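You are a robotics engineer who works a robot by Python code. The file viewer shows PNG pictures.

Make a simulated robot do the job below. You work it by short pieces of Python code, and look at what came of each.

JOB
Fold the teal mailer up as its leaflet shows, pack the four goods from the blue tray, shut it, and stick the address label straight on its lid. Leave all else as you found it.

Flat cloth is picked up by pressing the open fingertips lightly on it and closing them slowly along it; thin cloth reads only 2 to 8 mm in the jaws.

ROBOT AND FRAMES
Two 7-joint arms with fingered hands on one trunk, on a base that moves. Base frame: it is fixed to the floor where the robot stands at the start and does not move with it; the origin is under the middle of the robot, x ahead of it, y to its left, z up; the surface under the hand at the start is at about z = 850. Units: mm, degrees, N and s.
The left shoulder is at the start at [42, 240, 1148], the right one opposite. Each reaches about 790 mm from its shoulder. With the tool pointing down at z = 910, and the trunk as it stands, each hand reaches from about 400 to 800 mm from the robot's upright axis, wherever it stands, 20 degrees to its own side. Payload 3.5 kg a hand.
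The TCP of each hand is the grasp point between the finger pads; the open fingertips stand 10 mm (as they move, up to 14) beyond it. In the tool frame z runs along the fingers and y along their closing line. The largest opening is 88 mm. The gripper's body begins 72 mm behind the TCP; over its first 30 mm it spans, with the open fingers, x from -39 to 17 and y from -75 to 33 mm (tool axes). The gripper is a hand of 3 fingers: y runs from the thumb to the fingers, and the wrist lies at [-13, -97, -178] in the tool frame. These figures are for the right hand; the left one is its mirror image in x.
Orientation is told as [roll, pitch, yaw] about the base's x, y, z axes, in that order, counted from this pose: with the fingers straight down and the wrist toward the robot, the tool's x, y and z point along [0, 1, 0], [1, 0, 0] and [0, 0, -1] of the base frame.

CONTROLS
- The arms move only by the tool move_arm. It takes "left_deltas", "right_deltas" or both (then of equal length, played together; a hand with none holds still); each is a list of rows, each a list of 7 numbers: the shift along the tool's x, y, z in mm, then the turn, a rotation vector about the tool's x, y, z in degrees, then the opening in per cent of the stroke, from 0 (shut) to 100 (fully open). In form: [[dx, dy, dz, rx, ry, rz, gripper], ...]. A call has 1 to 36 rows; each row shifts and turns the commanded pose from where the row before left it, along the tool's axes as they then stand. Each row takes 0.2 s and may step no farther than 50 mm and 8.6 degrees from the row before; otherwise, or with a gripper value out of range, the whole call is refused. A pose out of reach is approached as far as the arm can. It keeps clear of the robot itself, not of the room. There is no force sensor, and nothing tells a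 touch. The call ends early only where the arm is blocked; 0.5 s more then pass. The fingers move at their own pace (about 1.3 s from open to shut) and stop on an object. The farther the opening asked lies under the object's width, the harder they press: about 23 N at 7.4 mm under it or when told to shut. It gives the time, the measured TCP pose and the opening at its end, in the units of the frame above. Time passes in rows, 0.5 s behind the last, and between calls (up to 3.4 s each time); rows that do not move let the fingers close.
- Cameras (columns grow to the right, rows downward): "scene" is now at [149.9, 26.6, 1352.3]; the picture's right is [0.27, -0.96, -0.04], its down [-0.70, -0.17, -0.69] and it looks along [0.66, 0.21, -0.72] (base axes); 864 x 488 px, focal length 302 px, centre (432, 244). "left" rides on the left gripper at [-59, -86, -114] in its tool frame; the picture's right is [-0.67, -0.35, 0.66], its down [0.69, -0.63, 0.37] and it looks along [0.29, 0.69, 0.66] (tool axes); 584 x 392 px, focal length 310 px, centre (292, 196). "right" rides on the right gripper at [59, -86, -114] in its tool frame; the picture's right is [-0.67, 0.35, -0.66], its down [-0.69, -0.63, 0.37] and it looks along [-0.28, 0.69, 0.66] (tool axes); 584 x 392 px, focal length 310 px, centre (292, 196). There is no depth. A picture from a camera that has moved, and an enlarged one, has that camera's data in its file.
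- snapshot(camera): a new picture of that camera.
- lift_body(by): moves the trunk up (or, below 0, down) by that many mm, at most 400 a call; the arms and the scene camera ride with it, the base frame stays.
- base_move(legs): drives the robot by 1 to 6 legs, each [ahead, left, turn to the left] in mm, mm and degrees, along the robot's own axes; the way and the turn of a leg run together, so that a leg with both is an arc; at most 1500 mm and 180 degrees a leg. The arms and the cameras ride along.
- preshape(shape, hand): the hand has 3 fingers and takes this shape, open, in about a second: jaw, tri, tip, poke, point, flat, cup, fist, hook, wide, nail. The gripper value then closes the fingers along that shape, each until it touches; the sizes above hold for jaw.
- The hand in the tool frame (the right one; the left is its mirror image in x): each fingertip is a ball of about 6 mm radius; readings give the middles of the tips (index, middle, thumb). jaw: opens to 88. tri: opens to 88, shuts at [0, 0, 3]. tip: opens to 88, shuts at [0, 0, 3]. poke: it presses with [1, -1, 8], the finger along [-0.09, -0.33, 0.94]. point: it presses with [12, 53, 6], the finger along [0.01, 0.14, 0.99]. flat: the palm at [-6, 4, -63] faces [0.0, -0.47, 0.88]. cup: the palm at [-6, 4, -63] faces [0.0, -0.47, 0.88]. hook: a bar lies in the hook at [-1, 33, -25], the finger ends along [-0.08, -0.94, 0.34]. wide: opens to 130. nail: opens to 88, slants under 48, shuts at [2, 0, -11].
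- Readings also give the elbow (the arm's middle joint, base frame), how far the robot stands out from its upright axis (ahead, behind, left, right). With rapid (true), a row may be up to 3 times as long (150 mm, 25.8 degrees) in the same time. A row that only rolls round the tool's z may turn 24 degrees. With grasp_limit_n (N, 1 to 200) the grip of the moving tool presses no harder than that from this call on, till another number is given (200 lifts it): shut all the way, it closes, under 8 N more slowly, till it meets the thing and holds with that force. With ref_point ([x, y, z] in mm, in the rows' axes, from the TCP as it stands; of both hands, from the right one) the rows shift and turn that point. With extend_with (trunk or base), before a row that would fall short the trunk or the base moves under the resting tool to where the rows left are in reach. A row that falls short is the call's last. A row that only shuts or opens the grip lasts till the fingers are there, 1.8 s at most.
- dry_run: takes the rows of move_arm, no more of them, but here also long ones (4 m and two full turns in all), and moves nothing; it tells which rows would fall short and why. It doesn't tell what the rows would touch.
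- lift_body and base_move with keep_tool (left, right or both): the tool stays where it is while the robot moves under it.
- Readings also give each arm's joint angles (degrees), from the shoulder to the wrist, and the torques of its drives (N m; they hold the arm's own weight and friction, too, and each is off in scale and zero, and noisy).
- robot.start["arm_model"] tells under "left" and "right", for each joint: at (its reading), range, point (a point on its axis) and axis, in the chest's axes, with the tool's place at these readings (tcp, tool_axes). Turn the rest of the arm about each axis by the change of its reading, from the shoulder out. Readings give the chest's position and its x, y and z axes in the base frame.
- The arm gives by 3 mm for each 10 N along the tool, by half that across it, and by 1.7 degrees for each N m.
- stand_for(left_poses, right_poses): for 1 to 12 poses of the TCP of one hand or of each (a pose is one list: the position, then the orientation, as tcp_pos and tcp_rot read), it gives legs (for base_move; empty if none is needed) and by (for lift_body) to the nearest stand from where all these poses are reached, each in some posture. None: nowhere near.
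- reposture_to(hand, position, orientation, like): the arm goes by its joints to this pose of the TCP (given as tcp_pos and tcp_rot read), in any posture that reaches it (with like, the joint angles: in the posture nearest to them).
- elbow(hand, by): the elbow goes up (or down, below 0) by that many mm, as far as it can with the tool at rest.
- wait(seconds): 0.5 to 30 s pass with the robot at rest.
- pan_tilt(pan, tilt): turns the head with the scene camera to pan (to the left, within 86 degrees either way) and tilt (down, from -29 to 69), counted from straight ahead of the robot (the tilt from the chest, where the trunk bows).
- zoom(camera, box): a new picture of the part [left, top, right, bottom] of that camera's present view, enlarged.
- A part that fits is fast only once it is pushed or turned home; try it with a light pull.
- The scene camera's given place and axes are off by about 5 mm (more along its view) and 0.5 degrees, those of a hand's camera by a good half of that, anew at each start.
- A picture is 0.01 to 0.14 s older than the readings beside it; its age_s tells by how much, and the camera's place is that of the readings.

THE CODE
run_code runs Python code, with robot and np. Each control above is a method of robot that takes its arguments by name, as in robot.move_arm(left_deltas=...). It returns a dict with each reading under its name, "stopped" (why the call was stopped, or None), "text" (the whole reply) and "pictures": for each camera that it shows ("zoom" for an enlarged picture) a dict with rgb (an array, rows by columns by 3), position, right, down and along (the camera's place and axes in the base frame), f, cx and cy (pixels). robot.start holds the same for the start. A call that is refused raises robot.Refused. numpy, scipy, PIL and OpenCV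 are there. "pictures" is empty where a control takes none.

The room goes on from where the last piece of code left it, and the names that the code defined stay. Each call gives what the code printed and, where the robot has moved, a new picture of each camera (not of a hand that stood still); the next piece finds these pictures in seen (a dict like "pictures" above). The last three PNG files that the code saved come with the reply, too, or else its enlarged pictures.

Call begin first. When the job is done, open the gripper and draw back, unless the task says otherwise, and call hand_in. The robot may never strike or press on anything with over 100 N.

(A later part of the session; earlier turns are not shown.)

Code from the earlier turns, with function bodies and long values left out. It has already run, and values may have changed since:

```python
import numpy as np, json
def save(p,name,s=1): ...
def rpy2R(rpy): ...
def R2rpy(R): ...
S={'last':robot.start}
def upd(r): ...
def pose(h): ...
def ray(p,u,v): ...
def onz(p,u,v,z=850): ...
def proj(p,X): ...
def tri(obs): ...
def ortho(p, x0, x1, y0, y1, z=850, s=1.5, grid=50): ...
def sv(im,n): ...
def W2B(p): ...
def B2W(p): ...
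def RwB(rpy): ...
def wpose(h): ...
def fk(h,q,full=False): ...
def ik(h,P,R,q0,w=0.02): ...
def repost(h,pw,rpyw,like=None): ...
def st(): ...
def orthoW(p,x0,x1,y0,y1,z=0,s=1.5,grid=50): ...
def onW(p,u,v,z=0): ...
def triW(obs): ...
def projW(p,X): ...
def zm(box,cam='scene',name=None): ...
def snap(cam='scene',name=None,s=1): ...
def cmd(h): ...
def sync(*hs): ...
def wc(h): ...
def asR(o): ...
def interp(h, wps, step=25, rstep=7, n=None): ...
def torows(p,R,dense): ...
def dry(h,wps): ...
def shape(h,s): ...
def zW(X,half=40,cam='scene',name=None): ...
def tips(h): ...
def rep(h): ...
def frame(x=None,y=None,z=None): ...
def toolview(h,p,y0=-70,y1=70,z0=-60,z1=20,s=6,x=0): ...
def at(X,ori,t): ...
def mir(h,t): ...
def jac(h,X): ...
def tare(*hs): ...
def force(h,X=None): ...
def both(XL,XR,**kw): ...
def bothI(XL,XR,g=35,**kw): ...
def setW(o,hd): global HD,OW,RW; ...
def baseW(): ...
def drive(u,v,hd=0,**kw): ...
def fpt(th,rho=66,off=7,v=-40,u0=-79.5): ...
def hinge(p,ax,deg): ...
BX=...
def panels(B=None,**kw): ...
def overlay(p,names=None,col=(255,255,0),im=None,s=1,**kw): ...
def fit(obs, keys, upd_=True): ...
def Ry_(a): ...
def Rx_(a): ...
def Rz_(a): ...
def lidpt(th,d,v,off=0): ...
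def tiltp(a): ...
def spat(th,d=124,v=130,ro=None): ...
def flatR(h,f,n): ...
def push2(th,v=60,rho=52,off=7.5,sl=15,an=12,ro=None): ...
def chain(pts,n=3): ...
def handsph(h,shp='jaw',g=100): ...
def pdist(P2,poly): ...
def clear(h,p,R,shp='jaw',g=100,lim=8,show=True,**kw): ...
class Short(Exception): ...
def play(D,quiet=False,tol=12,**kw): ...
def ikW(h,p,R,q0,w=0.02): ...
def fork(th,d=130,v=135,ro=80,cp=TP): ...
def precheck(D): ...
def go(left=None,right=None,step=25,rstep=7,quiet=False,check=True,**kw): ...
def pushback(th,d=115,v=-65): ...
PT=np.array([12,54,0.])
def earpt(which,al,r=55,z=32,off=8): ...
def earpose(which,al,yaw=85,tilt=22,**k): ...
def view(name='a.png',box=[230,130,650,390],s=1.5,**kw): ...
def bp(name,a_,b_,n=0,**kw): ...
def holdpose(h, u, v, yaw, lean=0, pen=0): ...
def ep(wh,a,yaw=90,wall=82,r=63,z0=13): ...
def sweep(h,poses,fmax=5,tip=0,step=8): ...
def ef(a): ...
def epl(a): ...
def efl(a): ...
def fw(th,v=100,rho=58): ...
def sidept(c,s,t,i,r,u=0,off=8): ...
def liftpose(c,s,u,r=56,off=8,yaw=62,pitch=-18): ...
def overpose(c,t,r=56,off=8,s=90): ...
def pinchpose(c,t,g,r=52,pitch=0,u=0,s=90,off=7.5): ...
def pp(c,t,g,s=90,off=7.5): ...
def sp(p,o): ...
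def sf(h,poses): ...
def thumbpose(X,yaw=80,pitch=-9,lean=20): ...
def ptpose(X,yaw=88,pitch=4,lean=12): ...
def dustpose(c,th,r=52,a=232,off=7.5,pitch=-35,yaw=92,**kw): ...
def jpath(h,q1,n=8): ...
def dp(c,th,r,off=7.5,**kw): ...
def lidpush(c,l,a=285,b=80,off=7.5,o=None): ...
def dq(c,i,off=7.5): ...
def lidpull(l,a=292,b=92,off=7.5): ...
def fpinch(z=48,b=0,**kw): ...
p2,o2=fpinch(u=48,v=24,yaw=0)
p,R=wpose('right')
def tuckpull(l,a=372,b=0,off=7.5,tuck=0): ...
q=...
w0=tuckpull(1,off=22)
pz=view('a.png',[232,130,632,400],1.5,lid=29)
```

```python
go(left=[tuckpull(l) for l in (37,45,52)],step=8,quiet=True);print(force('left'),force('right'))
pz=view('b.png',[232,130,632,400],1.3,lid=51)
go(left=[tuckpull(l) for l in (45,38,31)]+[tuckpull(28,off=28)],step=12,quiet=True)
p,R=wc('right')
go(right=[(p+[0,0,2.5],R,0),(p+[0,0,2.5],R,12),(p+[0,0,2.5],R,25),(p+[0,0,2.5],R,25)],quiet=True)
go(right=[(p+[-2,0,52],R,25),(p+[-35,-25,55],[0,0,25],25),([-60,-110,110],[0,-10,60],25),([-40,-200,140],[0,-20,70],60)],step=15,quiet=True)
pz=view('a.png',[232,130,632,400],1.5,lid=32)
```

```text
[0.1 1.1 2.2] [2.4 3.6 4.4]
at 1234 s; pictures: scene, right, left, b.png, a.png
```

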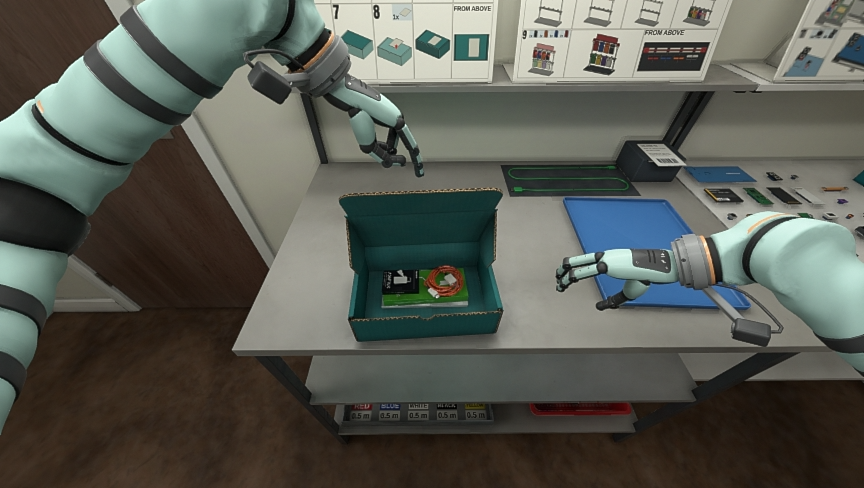

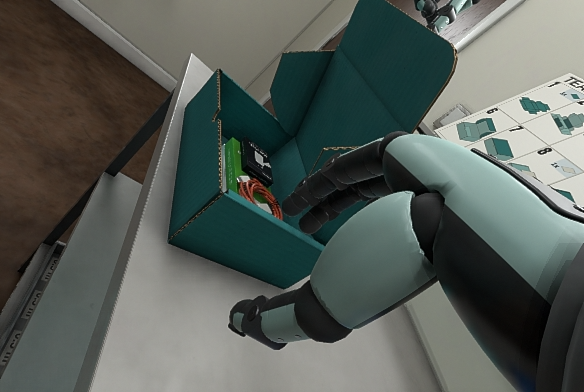

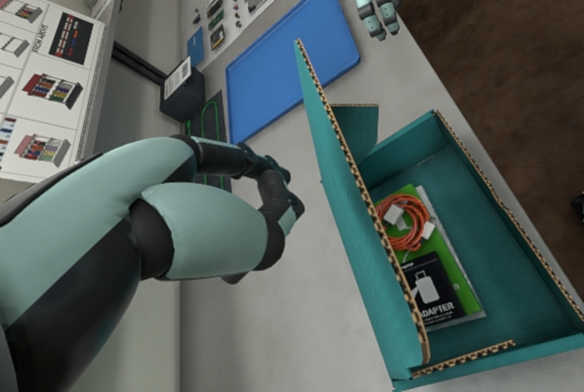

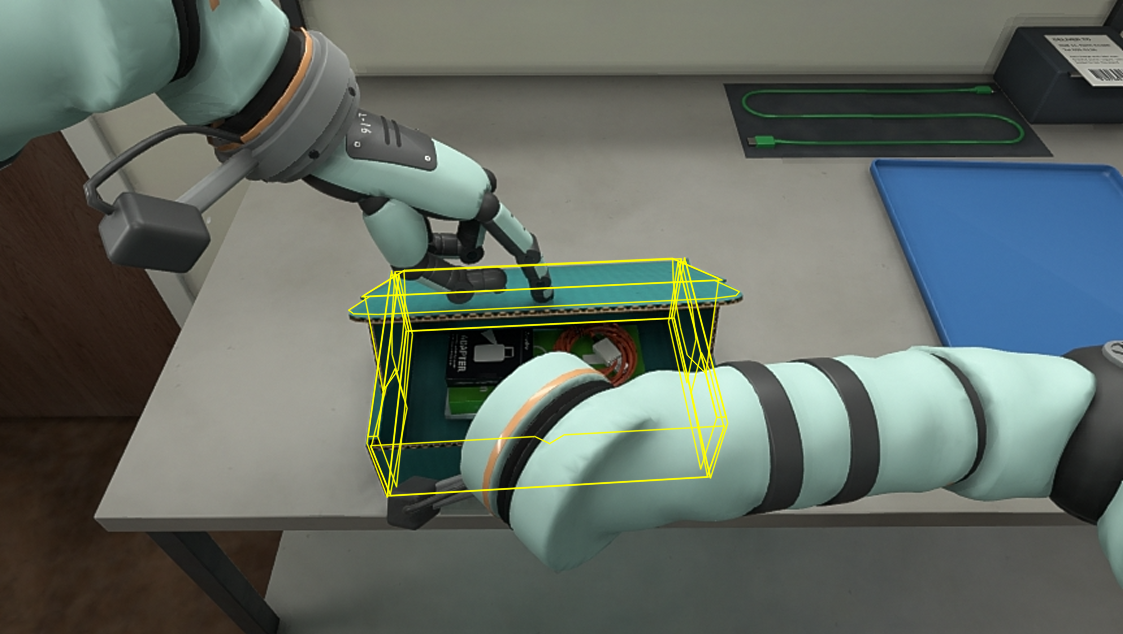

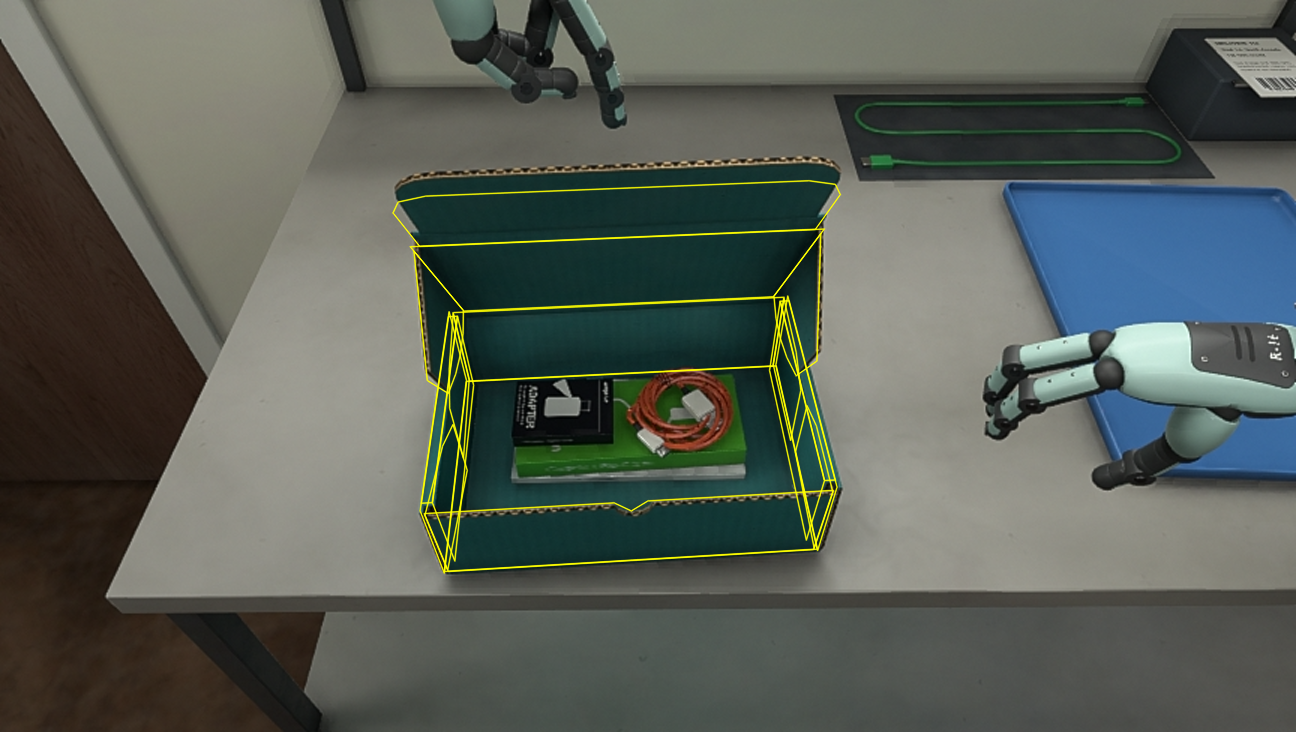

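```python
BX['lid']=29
upd(robot.lift_body(by=90));sync()
drive(-378,25,0)
shape('right','point')
upd(robot.pan_tilt(pan=0,tilt=45))
st()
def lidpress(l,a=275,b=0,off=7.5):
    o=[0,np.interp(l,[29,60,88],[-18,-10,-5]),np.interp(l,[29,60,88],[-108,-92,-85])]
    return (at(bp('lid',a,b,-off,lid=l),o,mir('left',PT)),o,100)
q=S['last']['left_joint angles']
for l,a,off in [(29,280,25),(29,280,7.5),(40,278,7.5),(50,274,7.5),(60,272,7.5),(75,272,7.5),(88,272,7.5)]:
    w=lidpress(l,a,off=off);q,e=ikW('left',w[0],w[1],q);print(l,w[0],q.round(0),round(e,1),end=' ');clear('left',w[0],w[1],'point',100,8,lid=l)
pz=view('a.png',[232,130,632,400],1.5)
```

```text
base [-379.    25.    -0.3] None
left W [124.5  87.  374.3] [  0.    6.  -71.9] w 0.1 point q [ 91.  48. -53.  85. 132. -97.  17.] elb [-54. 377. 457.]
right W [  29.3 -199.8  228.3] [  0.  -20.3  69.8] w 0.1 point q [ 22.  71. -13. 117. 128. -65. -22.] elb [-256. -492.  303.]
t 1239.6 stopped None chest [-388.4   24.3  393. ]
29 [122.   79.3 181.8] [  60.   32.  -38.   68.  140. -100.  -41.] 0.0 {}
29 [106.5  78.4 173.5] [ 57.  33. -38.  73. 139. -98. -40.] 0.0 {'index-lid': 1}
40 [ 83.1  80.6 162.8] [ 52.  37. -37.  86. 129. -90. -33.] 0.0 {'index-lid': 0}
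50 [ 65.8  82.3 149. ] [ 48.  39. -38.  94. 121. -85. -27.] 0.0 {'index-lid': 0}
60 [ 50.   83.6 134.8] [ 44.  41. -39. 101. 113. -80. -20.] 0.0 {'index-lid': 1}
75 [ 32.8  84.  110.7] [ 41.  41. -40. 106. 104. -78. -14.] 0.0 {'index-lid': 0}
88 [23.8 84.4 87.7] [ 38.  41. -42. 107.  97. -76. -10.] 0.0 {'index-lid': 1}
at 1240 s; pictures: scene, right, left, a.png
```

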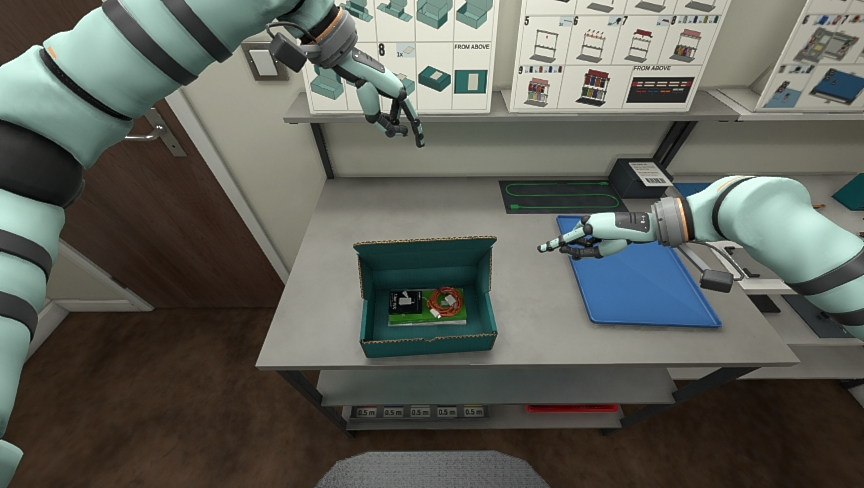

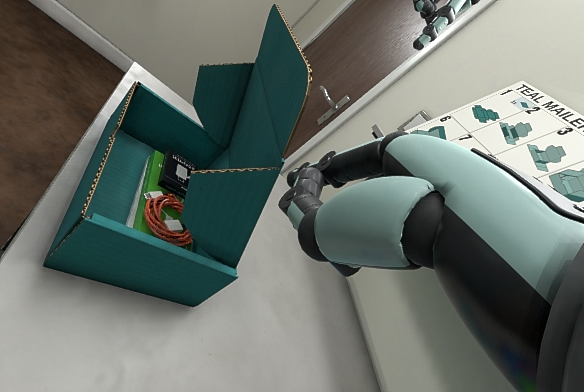

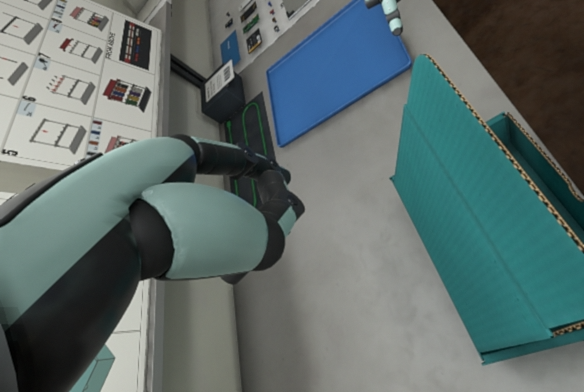

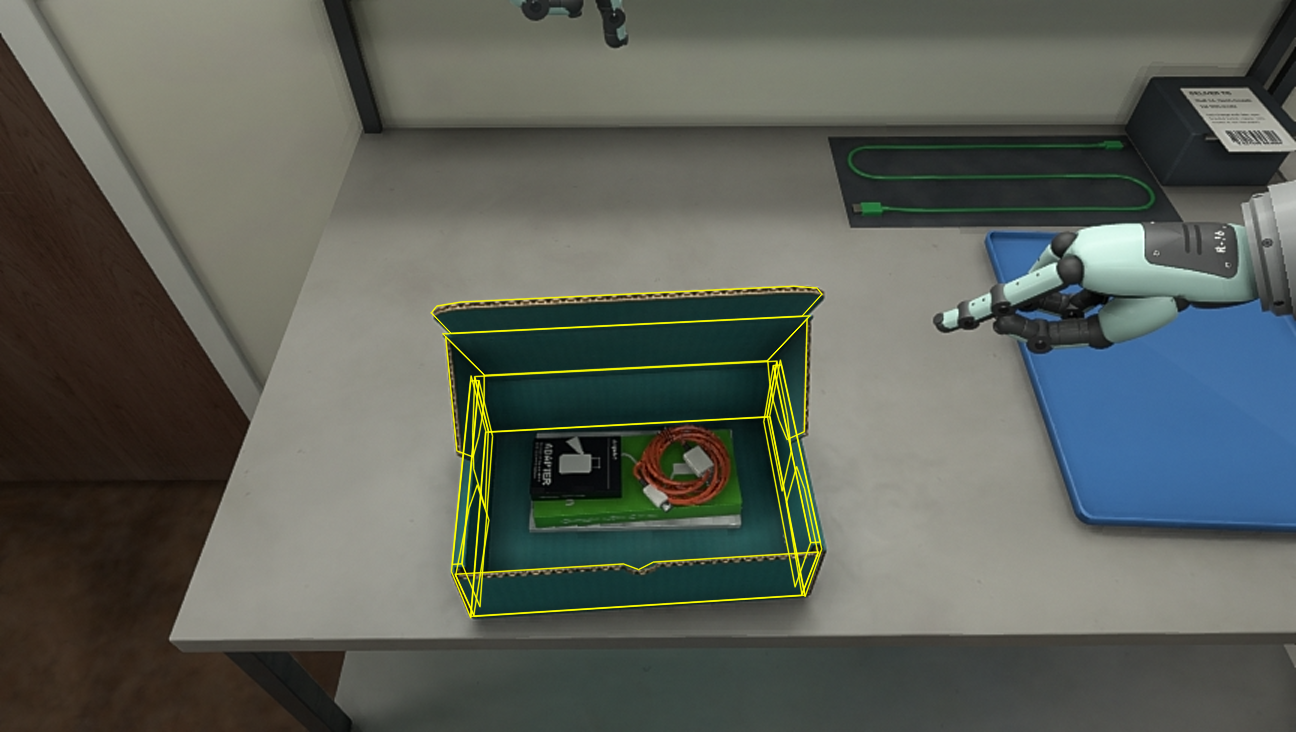

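```python
os_=[0,-32,55]
pst=at(bp('f',-122,0,-8.5),os_,PT);print(pst);clear('right',pst,os_,'point',100,12,lid=88)
go(right=[([-60,-150,120],[0,-28,62],100),(pst+[-25,-5,10],os_,100),(pst,os_,100)],quiet=True);tare('right')
w0=lidpress(29,280,off=25)
go(left=[(w0[0]+[30,5,110],w0[1],100),w0],quiet=True);tare('left')
go(left=[lidpress(l,a) for l,a in [(29,280),(40,278),(50,274),(56,273)]],step=8,quiet=True);print(force('left'),force('right'))
pz=view('a.png',[282,190,582,400],1.5,lid=55)
```

```text
[-57.7 -17.8  14.1]
{'index-f': 2, 'middle-f': 11, 'index-tuck': -2, 'palm-tuck': -6, 'middle-tuck': -5}
[ 0.7 -1.1  2.8] [-0.6 -0.7  0.2]
at 1250 s; pictures: scene, right, left, a.png
```

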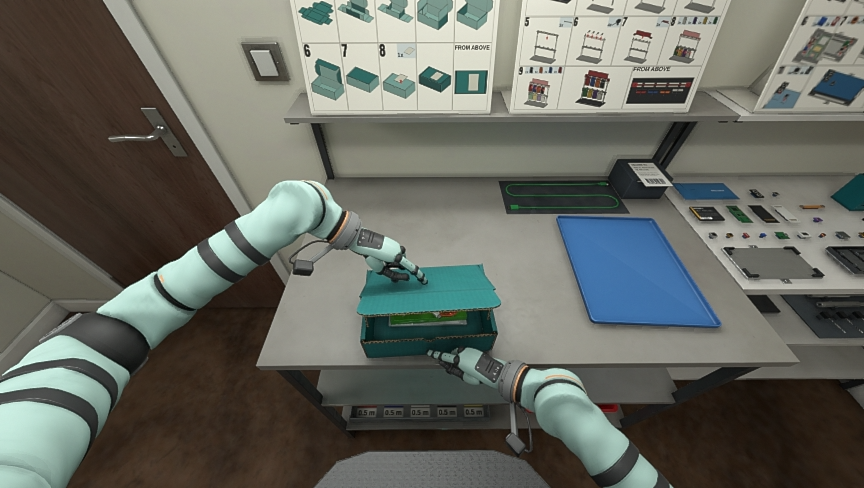

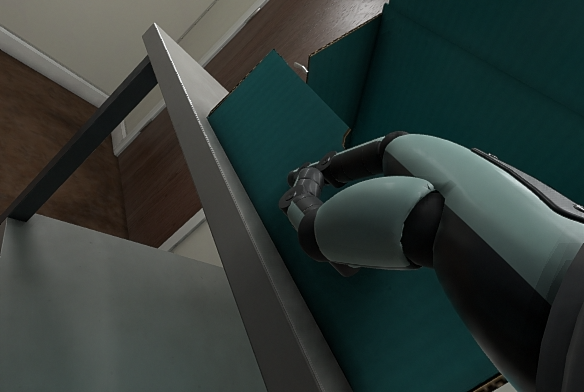

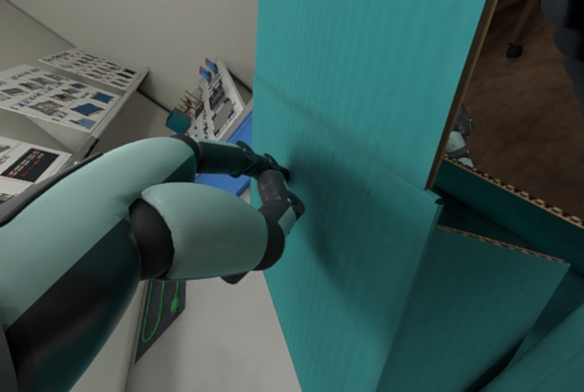

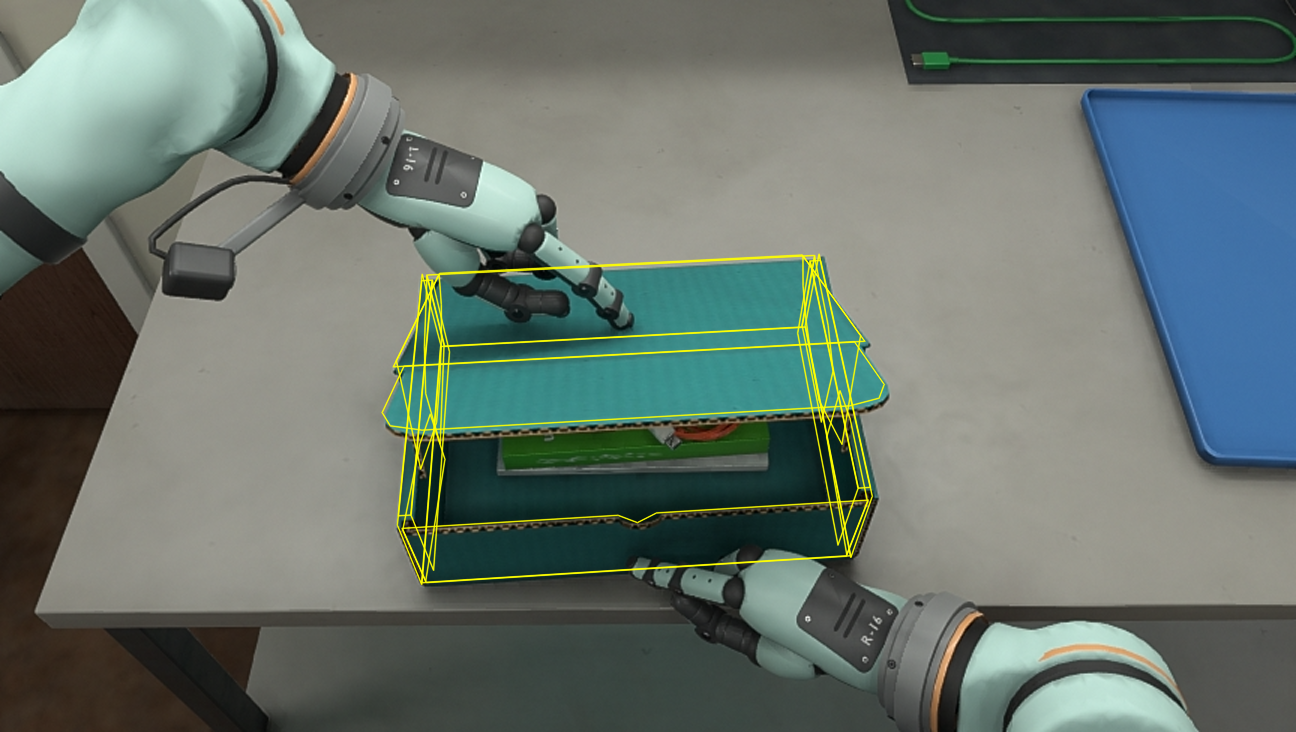

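```python
go(left=[lidpress(l,a) for l,a in [(62,272),(68,272)]],step=8,quiet=True)
go(right=[(pst+[-30,-20,0],os_,100),(pst+[-60,-150,20],os_,100),([-90,-190,140],[0,-20,55],100)],quiet=True)
go(left=[lidpress(l,272) for l in (75,81,86)],step=6,quiet=True);print(force('left'))
pz=view('a.png',[282,210,582,420],1.5,lid=86)
```

```text
[-0.2 -0.3  3.7]
at 1257 s; pictures: scene, right, left, a.png
```

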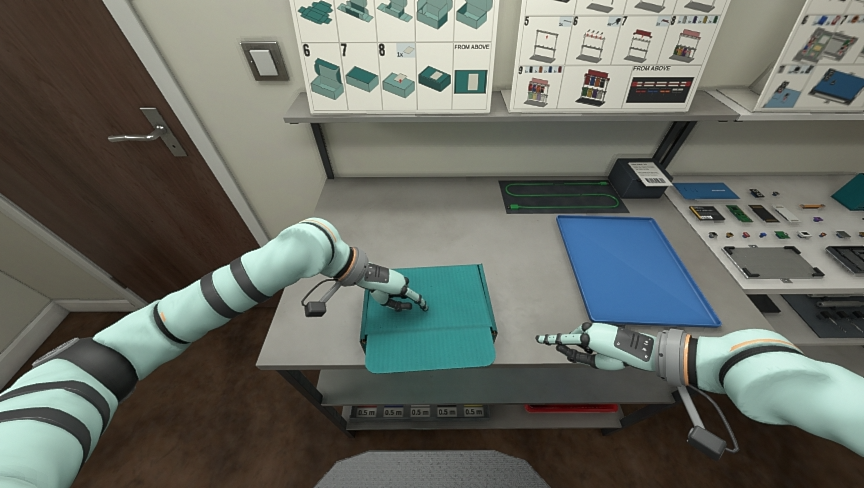

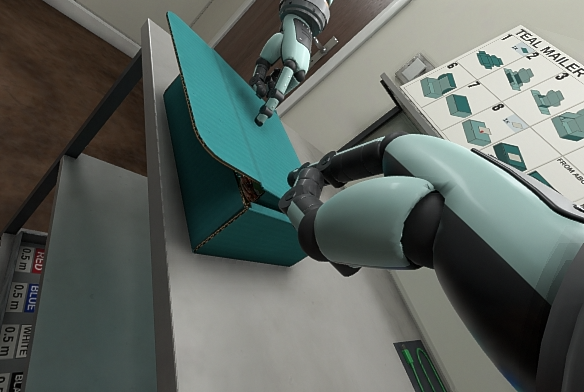

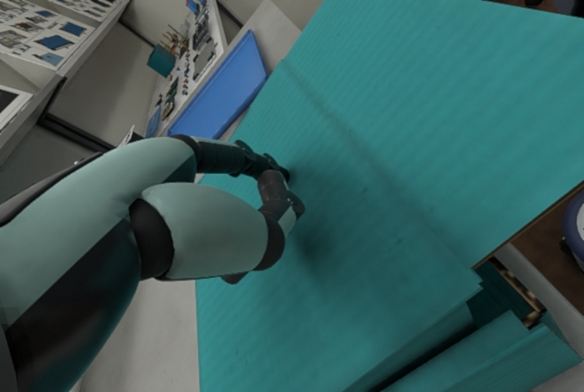

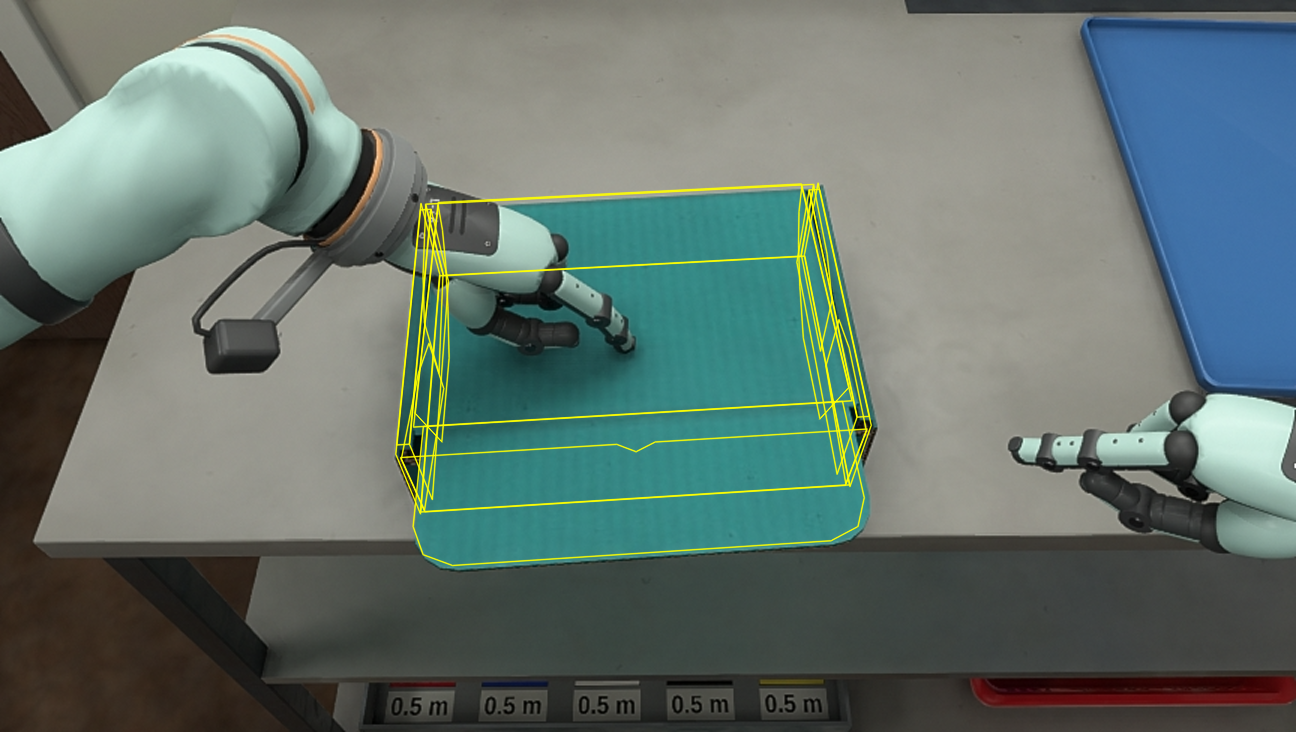

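```python
go(left=[lidpress(l,272) for l in (78,68,58)]+[lidpress(52,272,off=30)],step=12,quiet=True)
p,R=wc('left')
go(left=[(p+[70,10,25],[0,0,-90],100)],quiet=True)
shape('left','jaw')
pz=view('a.png',[282,190,582,400],1.5,lid=58)
```

```text
at 1262 s; pictures: scene, left, a.png
```

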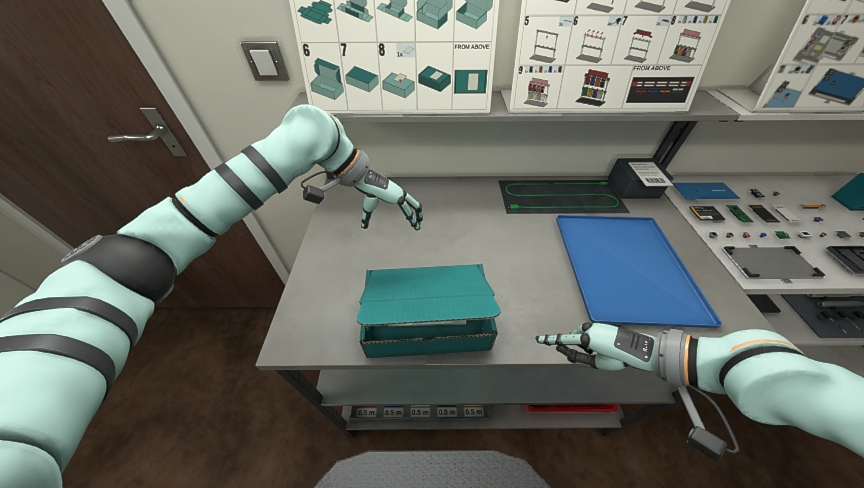

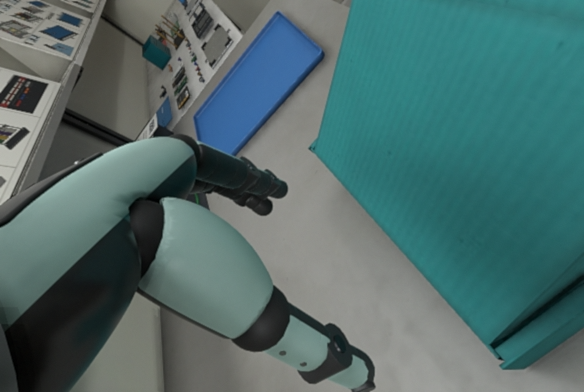

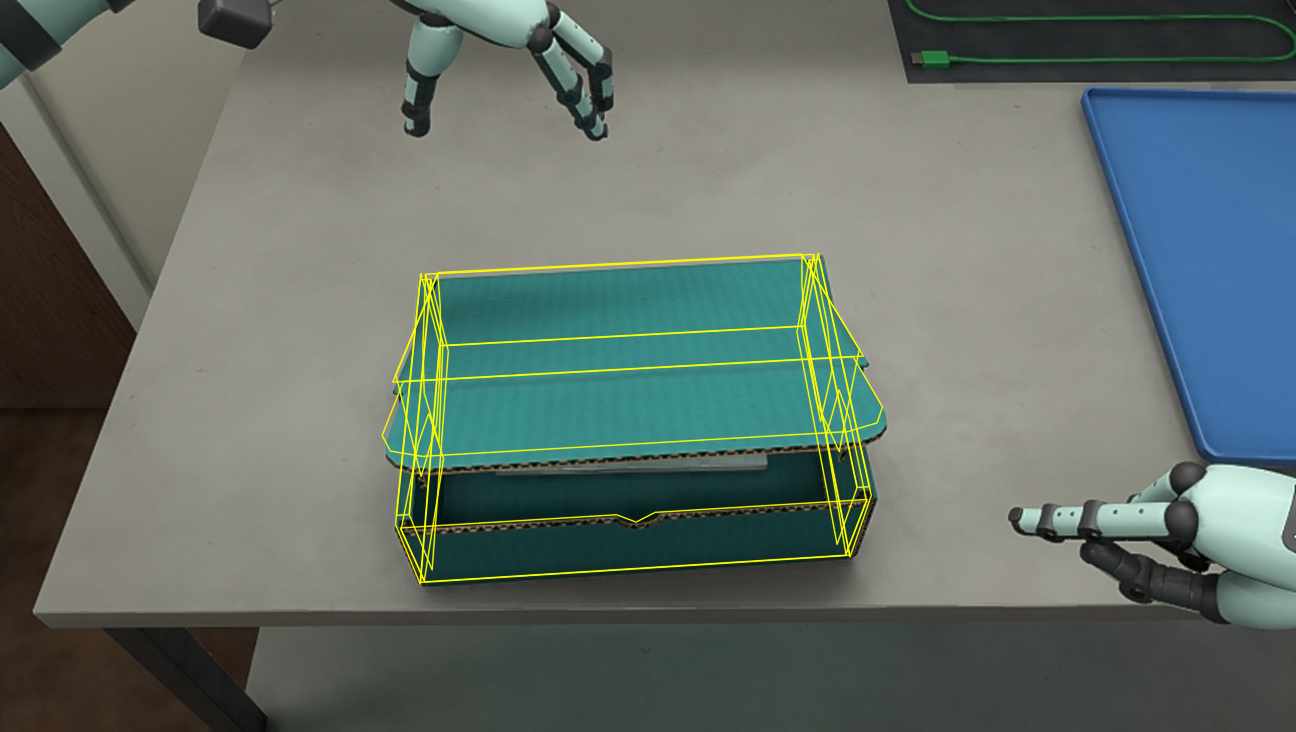

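```python
BX['lid']=60
k=1.5
fit([(pz,'lid',313,113,393/k,392/k),(pz,'lid',313,-113,868/k,365/k),(pz,'sl',-81,202.5,397/k,530/k),(pz,'sr',-81,-202.5,876/k,497/k),(pz,'floor',-81,124.5,421/k,585/k),(pz,'floor',-81,-124.5,855/k,558/k),(pz,'lid',158,113,437/k,279/k),(pz,'lid',158,-113,806/k,259/k),(pz,'sr',81,-202.5,823/k,255/k)],['u','v','yaw','lid','b'])
PL=snap('left');sv(overlay(PL,s=2),'b.png')
def backstop(off=7.6,z=64,b=0):
    o=[0,0,-90+BX['yaw']-2.9]
    X=bp('b',80+z,b,-off)
    return (at(X,o,[-2.5,0,2]),o,100)
w=backstop();print(w[0]);clear('left',w[0],w[1],'jaw',100,12);print(ikW('left',w[0],w[1],S['last']['left_joint angles']))
```

```text
{'u': 47.1, 'v': 30.1, 'yaw': 3.3, 'lid': 55.8, 'b': 91.4} res mm [ 1.  -0.1  0.1 -0.   0.5 -1.5 -0.7  0.3 -0.1  1.3 -0.2  0.6  1.6 -0.
 -0.9  0.5 -1.5 -0.4]
[135.5  35.1  67.2]
{'thumb-b': 5, 'index-b': -4, 'middle-b': 10, 'thumb-lid': 5, 'index-lid': -3, 'middle-lid': 10}
(array([ 58.4,  25.4, -50.6,  68.7, 106.5, -77. , -28.2]), np.float64(0.003890738422329128))
at 1262 s; pictures: b.png
```

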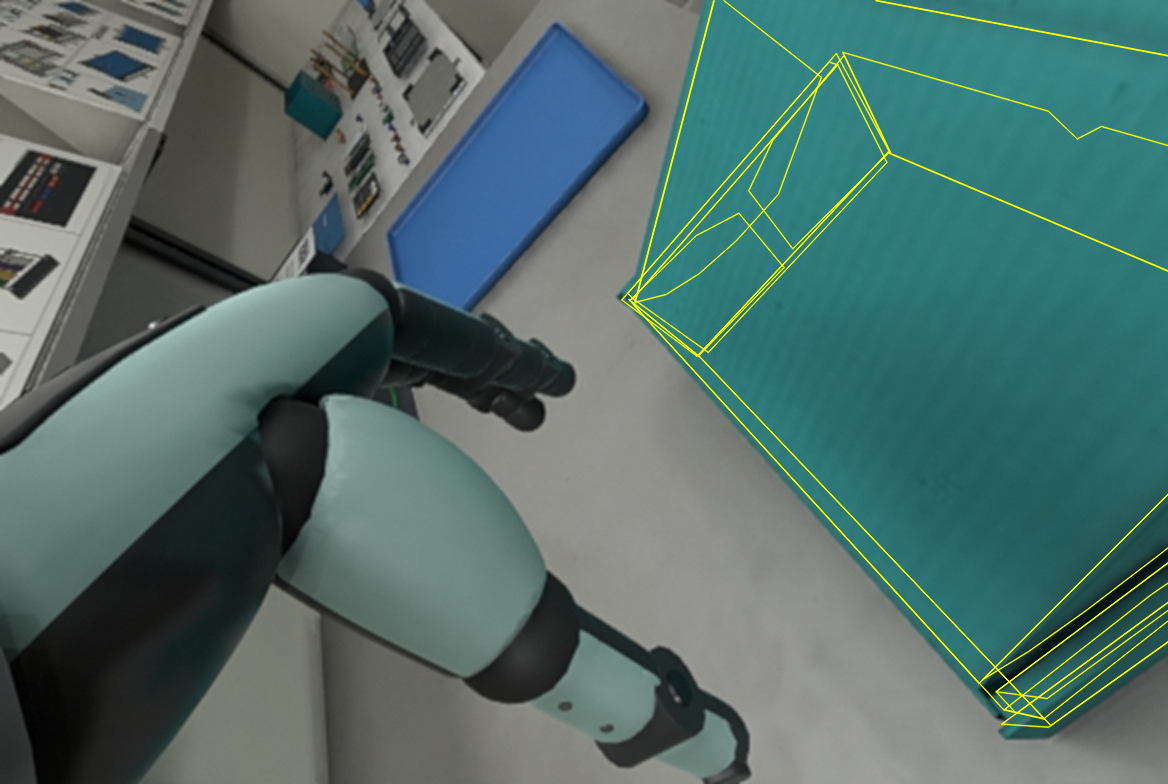

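```python
def backstop(off=8,z=64,b=0):
    o=[0,0,-90+BX['yaw']+2.9]
    X=bp('b',80+z,b,-off)
    return (at(X,o,[-2.5,0,2]),o,100)
w=backstop();clear('left',w[0],w[1],'jaw',100,12)
go(left=[(w[0]+[14,0,70],w[1],100),(w[0]+[10,0,0],w[1],100)],quiet=True);tare('left')
go(left=[w],step=4,quiet=True);print(force('left'),tips('left'))
from scipy.optimize import brentq
def lid_on_wall(th):
    E=bp('f',-158,50,0)
    def f(l):
        T=panels(lid=l,tuck=th)['tuck'][0];return ((E-T[:3,3])@T[:3,:3])[2]-1.6
    l=brentq(f,66,92);T=panels(lid=l,tuck=th)['tuck'][0]
    return l,((E-T[:3,3])@T[:3,:3])[0]-313
def tuckpush(l,th,r=56,off=7.5,b=0):
    d=l+th
    o=[0,np.interp(d,[60,90,130,165],[-5,-10,-25,-32]),np.interp(d,[60,130,165],[58,54,50])]
    return (at(bp('tuck',313+r,b,-off,lid=l,tuck=th),o,PT),o,100)
q=S['last']['right_joint angles']
TP=[(56,0,25),(56,0,7.5),(70,0,7.5),(80,2,7.5)]+[(lid_on_wall(t)[0],t,7.5) for t in (10,25,40,55,68,78,84)]
for l,t,off in TP:
    w=tuckpush(l,t,off=off);q,e=ikW('right',w[0],w[1],q);print(round(l,1),t,round(lid_on_wall(t)[1]),w[0],q.round(0),round(e,1),end=' ');clear('right',w[0],w[1],'point',100,8,lid=l,tuck=t)
```

```text
{'thumb-b': 1, 'index-b': 1, 'thumb-lid': 1, 'index-lid': 1}
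[ 1.8 -0.8 -0.5] [[134.6 -12.4  66.3]
 [149.  -12.   66. ]
 [129.9  85.5  67. ]]
56 0 6 [-57.3 -26.8 209. ] [ 52.  50. -46. 142.  82. -89.  60.] 0.0 {}
56 0 6 [-66.7 -27.4 194.3] [ 49.  49. -47. 143.  79. -89.  60.] 0.0 {'index-tuck': 1}
70 0 6 [-91.  -28.4 147.1] [   4.   -5.  -20.  144.   76. -140.   30.] 0.6 {'index-tuck': 1}
80 2 6 [-101.9  -28.6  107.9] [  -6.   -2.  -23.  143.   62. -119.   12.] 0.0 {'index-tuck': 1}
87.7 10 6 [-105.7  -27.9   68.1] [-15.   1. -23. 139.  55. -98.  -5.] 0.0 {'index-tuck': 0}
87.0 25 7 [-103.5  -26.4   50.9] [-20.   2. -21. 135.  55. -84. -17.] 0.0 {'index-tuck': 0}
86.2 40 9 [-97.6 -24.3  35.8] [-22.   3. -20. 131.  58. -73. -27.] 0.0 {'index-tuck': 1}
84.8 55 12 [-89.7 -22.3  25.7] [-23.   3. -19. 127.  60. -66. -34.] 0.0 {'index-tuck': 1}
82.7 68 17 [-81.5 -20.6  22.6] [-23.   2. -19. 125.  61. -62. -38.] 0.0 {'index-tuck': 1}
79.5 78 26 [-74.9 -19.4  26.6] [-22.   2. -18. 125.  62. -61. -38.] 0.0 {'index-tuck': 1}
76.2 84 35 [-71.  -18.9  33.8] [-22.   1. -18. 125.  62. -62. -37.] 0.0 {'index-tuck': 0}
at 1265 s; pictures: scene, left
```

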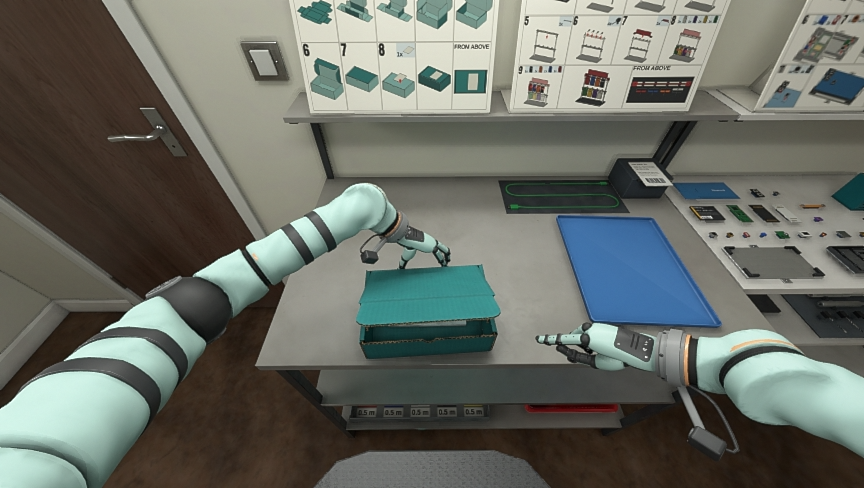

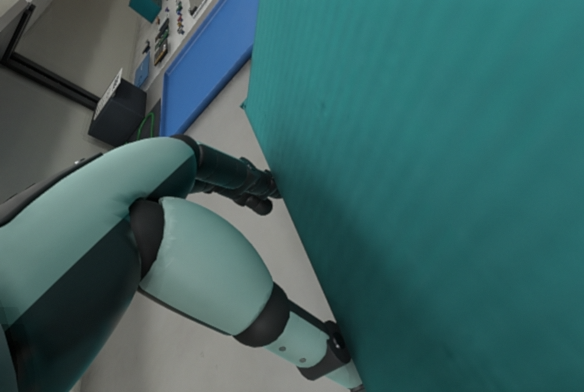

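```python
def tuckpush(l,th,r=56,off=7.5,b=0):
    d=l+th
    o=[0,np.interp(d,[60,90,130,165],[-5,-12,-22,-30]),np.interp(d,[90,130,160],[84,70,54])]
    return (at(bp('tuck',313+r,b,-off,lid=l,tuck=th),o,PT),o,100)
q=np.array([40,60,-30,125,110,-80,10.])
for l,t,off in TP:
    w=tuckpush(l,t,off=off);q,e=ikW('right',w[0],w[1],q);print(round(l,1),t,w[0],q.round(0),round(e,1),end=' ');clear('right',w[0],w[1],'point',100,8,lid=l,tuck=t)
w0=tuckpush(56,0,off=25)
go(right=[([-60,-170,215],[0,-10,80],100),w0],quiet=True);tare('right')
go(right=[tuckpush(l,t,off=off) for l,t,off in TP[1:7]],step=8,rstep=4,quiet=True);print(force('left'));st()
pz=view('a.png',[282,210,582,420],1.5,lid=86.2,tuck=40)
```

```text
56 0 [-32.6 -29.6 209. ] [ 50.  48. -40. 127. 105. -84.  17.] 0.0 {}
56 0 [-42.1 -30.2 194.3] [ 47.  48. -40. 129. 102. -83.  17.] 0.0 {'thumb-tuck': 8, 'index-tuck': 1}
70 0 [-65.9 -31.3 146.5] [ 36.  46. -41. 132.  93. -79.  11.] 0.0 {'index-tuck': 1}
80 2 [-76.2 -31.5 106.5] [ 27.  45. -42. 130.  87. -73.   2.] 0.0 {'index-tuck': 1}
87.7 10 [-82.1 -31.2  67.1] [ 18.  43. -41. 127.  81. -66.  -7.] 0.0 {'index-tuck': 0}
87.0 25 [-84.4 -30.3  51.6] [ 12.  41. -40. 127.  75. -60. -10.] 0.0 {'index-tuck': 0}
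86.2 40 [-83.2 -28.7  38. ] [  6.  39. -38. 126.  70. -54. -14.] 0.0 {'index-tuck': 1, 'middle-tuck': 7}
84.8 55 [-80.3 -26.3  28. ] [ -0.  35. -36. 125.  63. -48. -15.] 0.0 {'index-tuck': 1, 'middle-tuck': 7}
82.7 68 [-76.2 -23.7  24.6] [ -5.  31. -34. 125.  56. -45. -15.] 0.0 {'index-tuck': 1}
79.5 78 [-72.  -21.7  28.4] [ -8.  28. -33. 125.  52. -44. -14.] 0.0 {'index-tuck': 1}
76.2 84 [-68.9 -20.8  35.5] [ -8.  26. -32. 126.  51. -45. -13.] 0.0 {'index-tuck': 0}
[ 0.6  0.  -0.4]
left W [134.2  36.5  68.4] [  0.3  -0.2 -83.9] w 88.1 jaw q [ 57.  27. -50.  73. 102. -74. -21.] elb [-76. 332. 252.]
right W [-84.9 -27.9  39.2] [  0.  -21.6  71.4] w 0.1 point q [ 14.  48. -49. 126.  63. -40.  -6.] elb [-276. -422.  184.]
t 1272.8 stopped None chest [-388.2   22.6  391.3]
at 1273 s; pictures: scene, right, a.png
```

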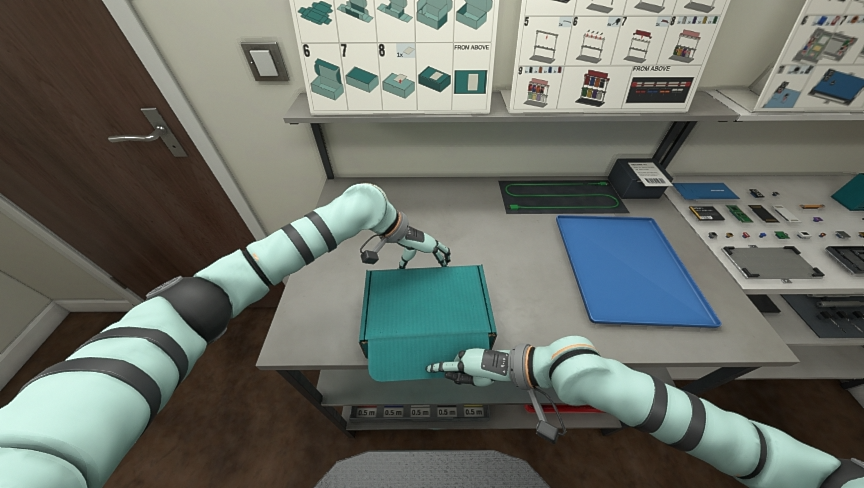

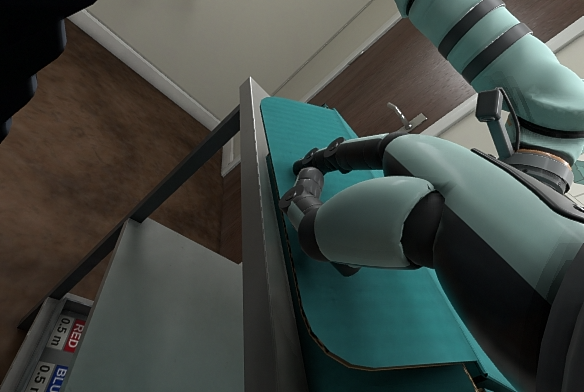

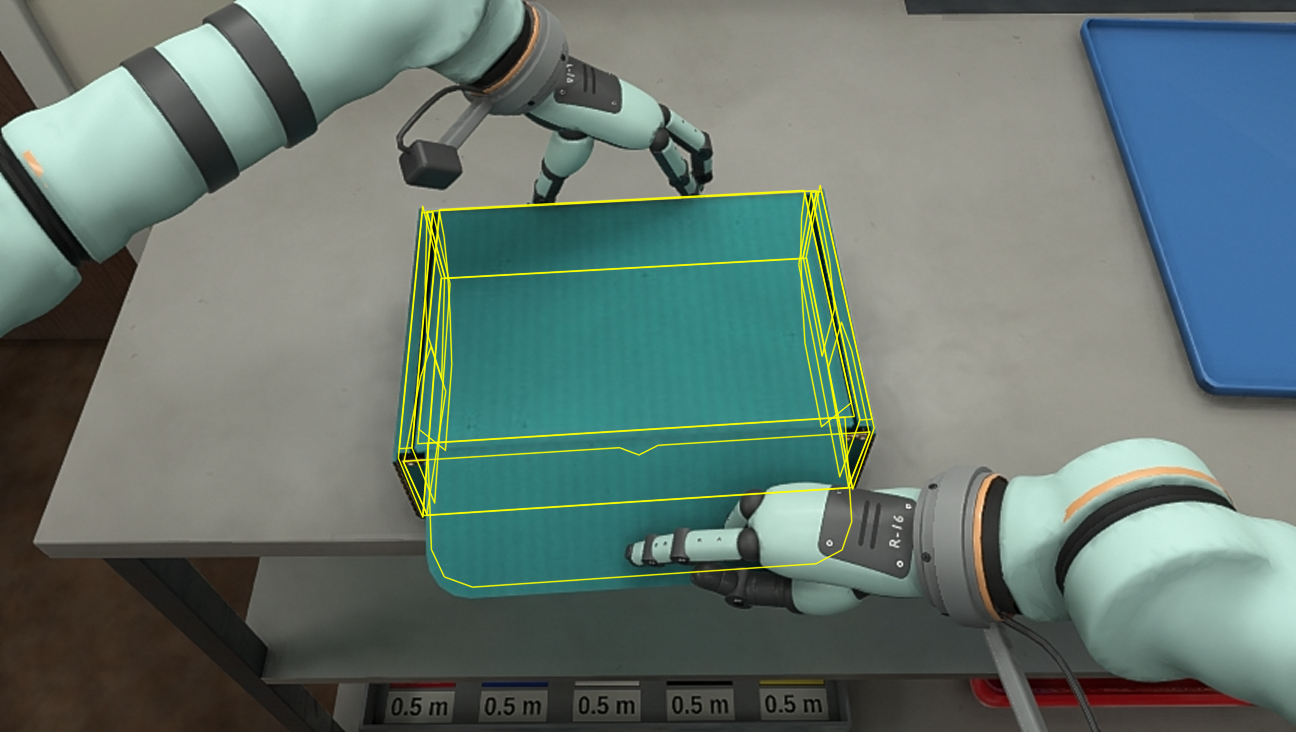

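```python
go(right=[tuckpush(l,t,off=off) for l,t,off in TP[7:10]],step=6,rstep=4,quiet=True);print(force('left'));rep('right')
pz=view('a.png',[282,210,582,420],1.5,lid=80,tuck=76)
```

```text
[ 6.4 -1.1 -1.4]
cmd [-72.  -21.7  28.4] at [-77.1 -18.8  28.4] [ -0.1 -28.8  55.8] tips [ 12.   46.9   0.9  -7.4  -5.5 -47.7  14.7  26.5 -21.8] tz [50.2 67.6 60.2] tq [ 4.   3.7  5.3  2.5 -0.8  0.3 -0. ]
at 1274 s; pictures: scene, right, a.png
```

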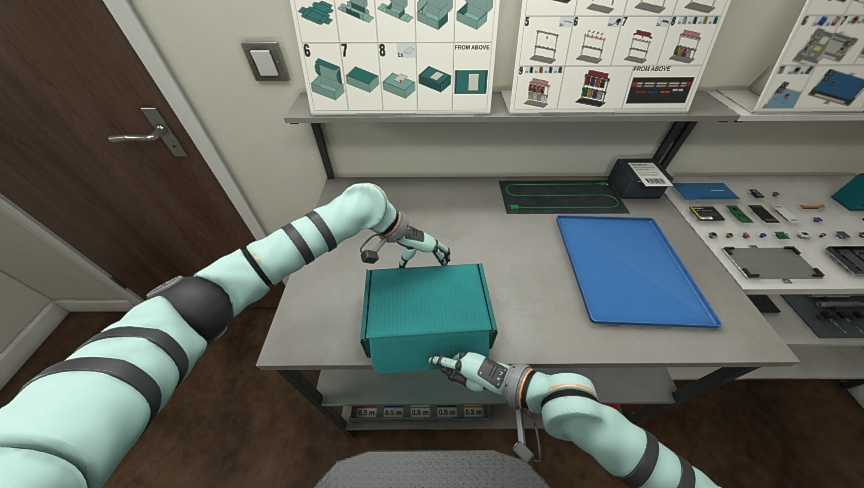

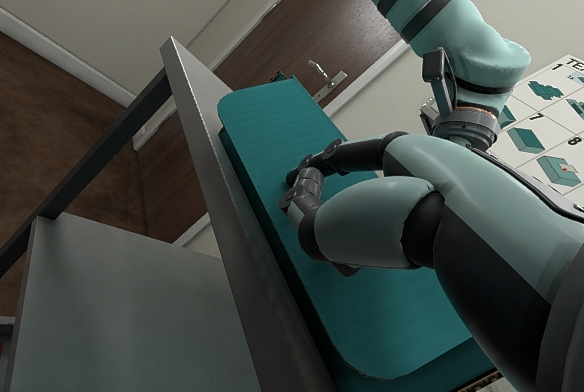

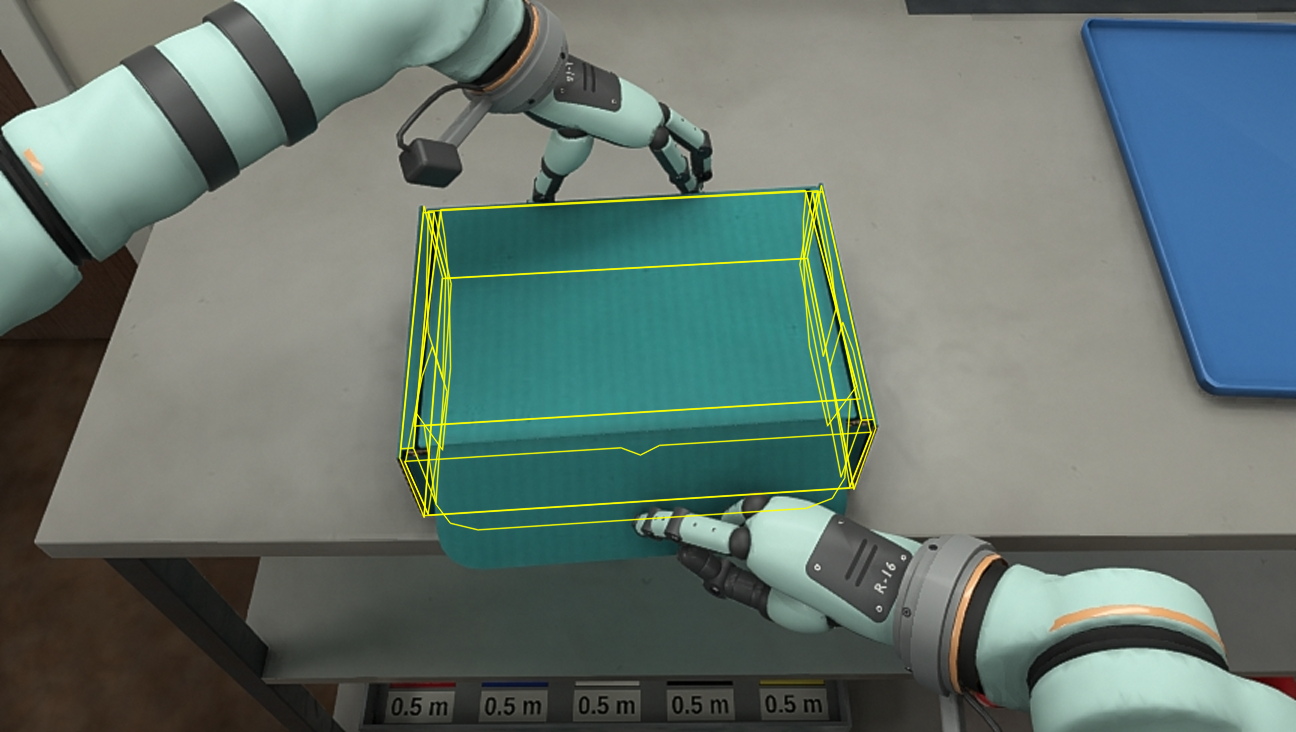

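```python
W_=[tuckpush(86,66,58),tuckpush(85,76,58),tuckpush(83,86,58)]
for w,(l,t) in zip(W_,[(86,58),(85,66),(83,76)]): print(w[0],end=' ');clear('right',w[0],w[1],'point',100,10,lid=l,tuck=t)
go(right=W_,step=5,rstep=4,quiet=True);print(force('left'));rep('right');print(tips('right'))
pz=view('a.png',[282,210,582,420],1.5,lid=85,tuck=72)
```

```text
[-77.2 -23.4  13. ] {'index-tuck': -6, 'middle-tuck': 2}
[-72.  -21.    9.4] {'index-tuck': -5, 'middle-tuck': 2}
[-63.8 -20.2  11.2] {'index-f': 5, 'index-tuck': -5, 'middle-tuck': 2}
[12.3 -1.6 -0.9]
cmd [-63.8 -20.2  11.2] at [-69.5 -18.2  13.6] [ -0.4 -31.1  55.6] tips [ 17.5  54.5  -0.9  -7.4  -5.5 -47.7  14.7  26.5 -21.8] tz [42.4 51.6 45.9] tq [ 5.2  4.9  5.8 -0.3 -1.1 -0.6 -0. ]
[[-57.8  29.9  42.4]
 [-80.3 -46.4  51.6]
 [-75.3  -0.3  45.9]]
at 1277 s; pictures: scene, right, left, a.png
```

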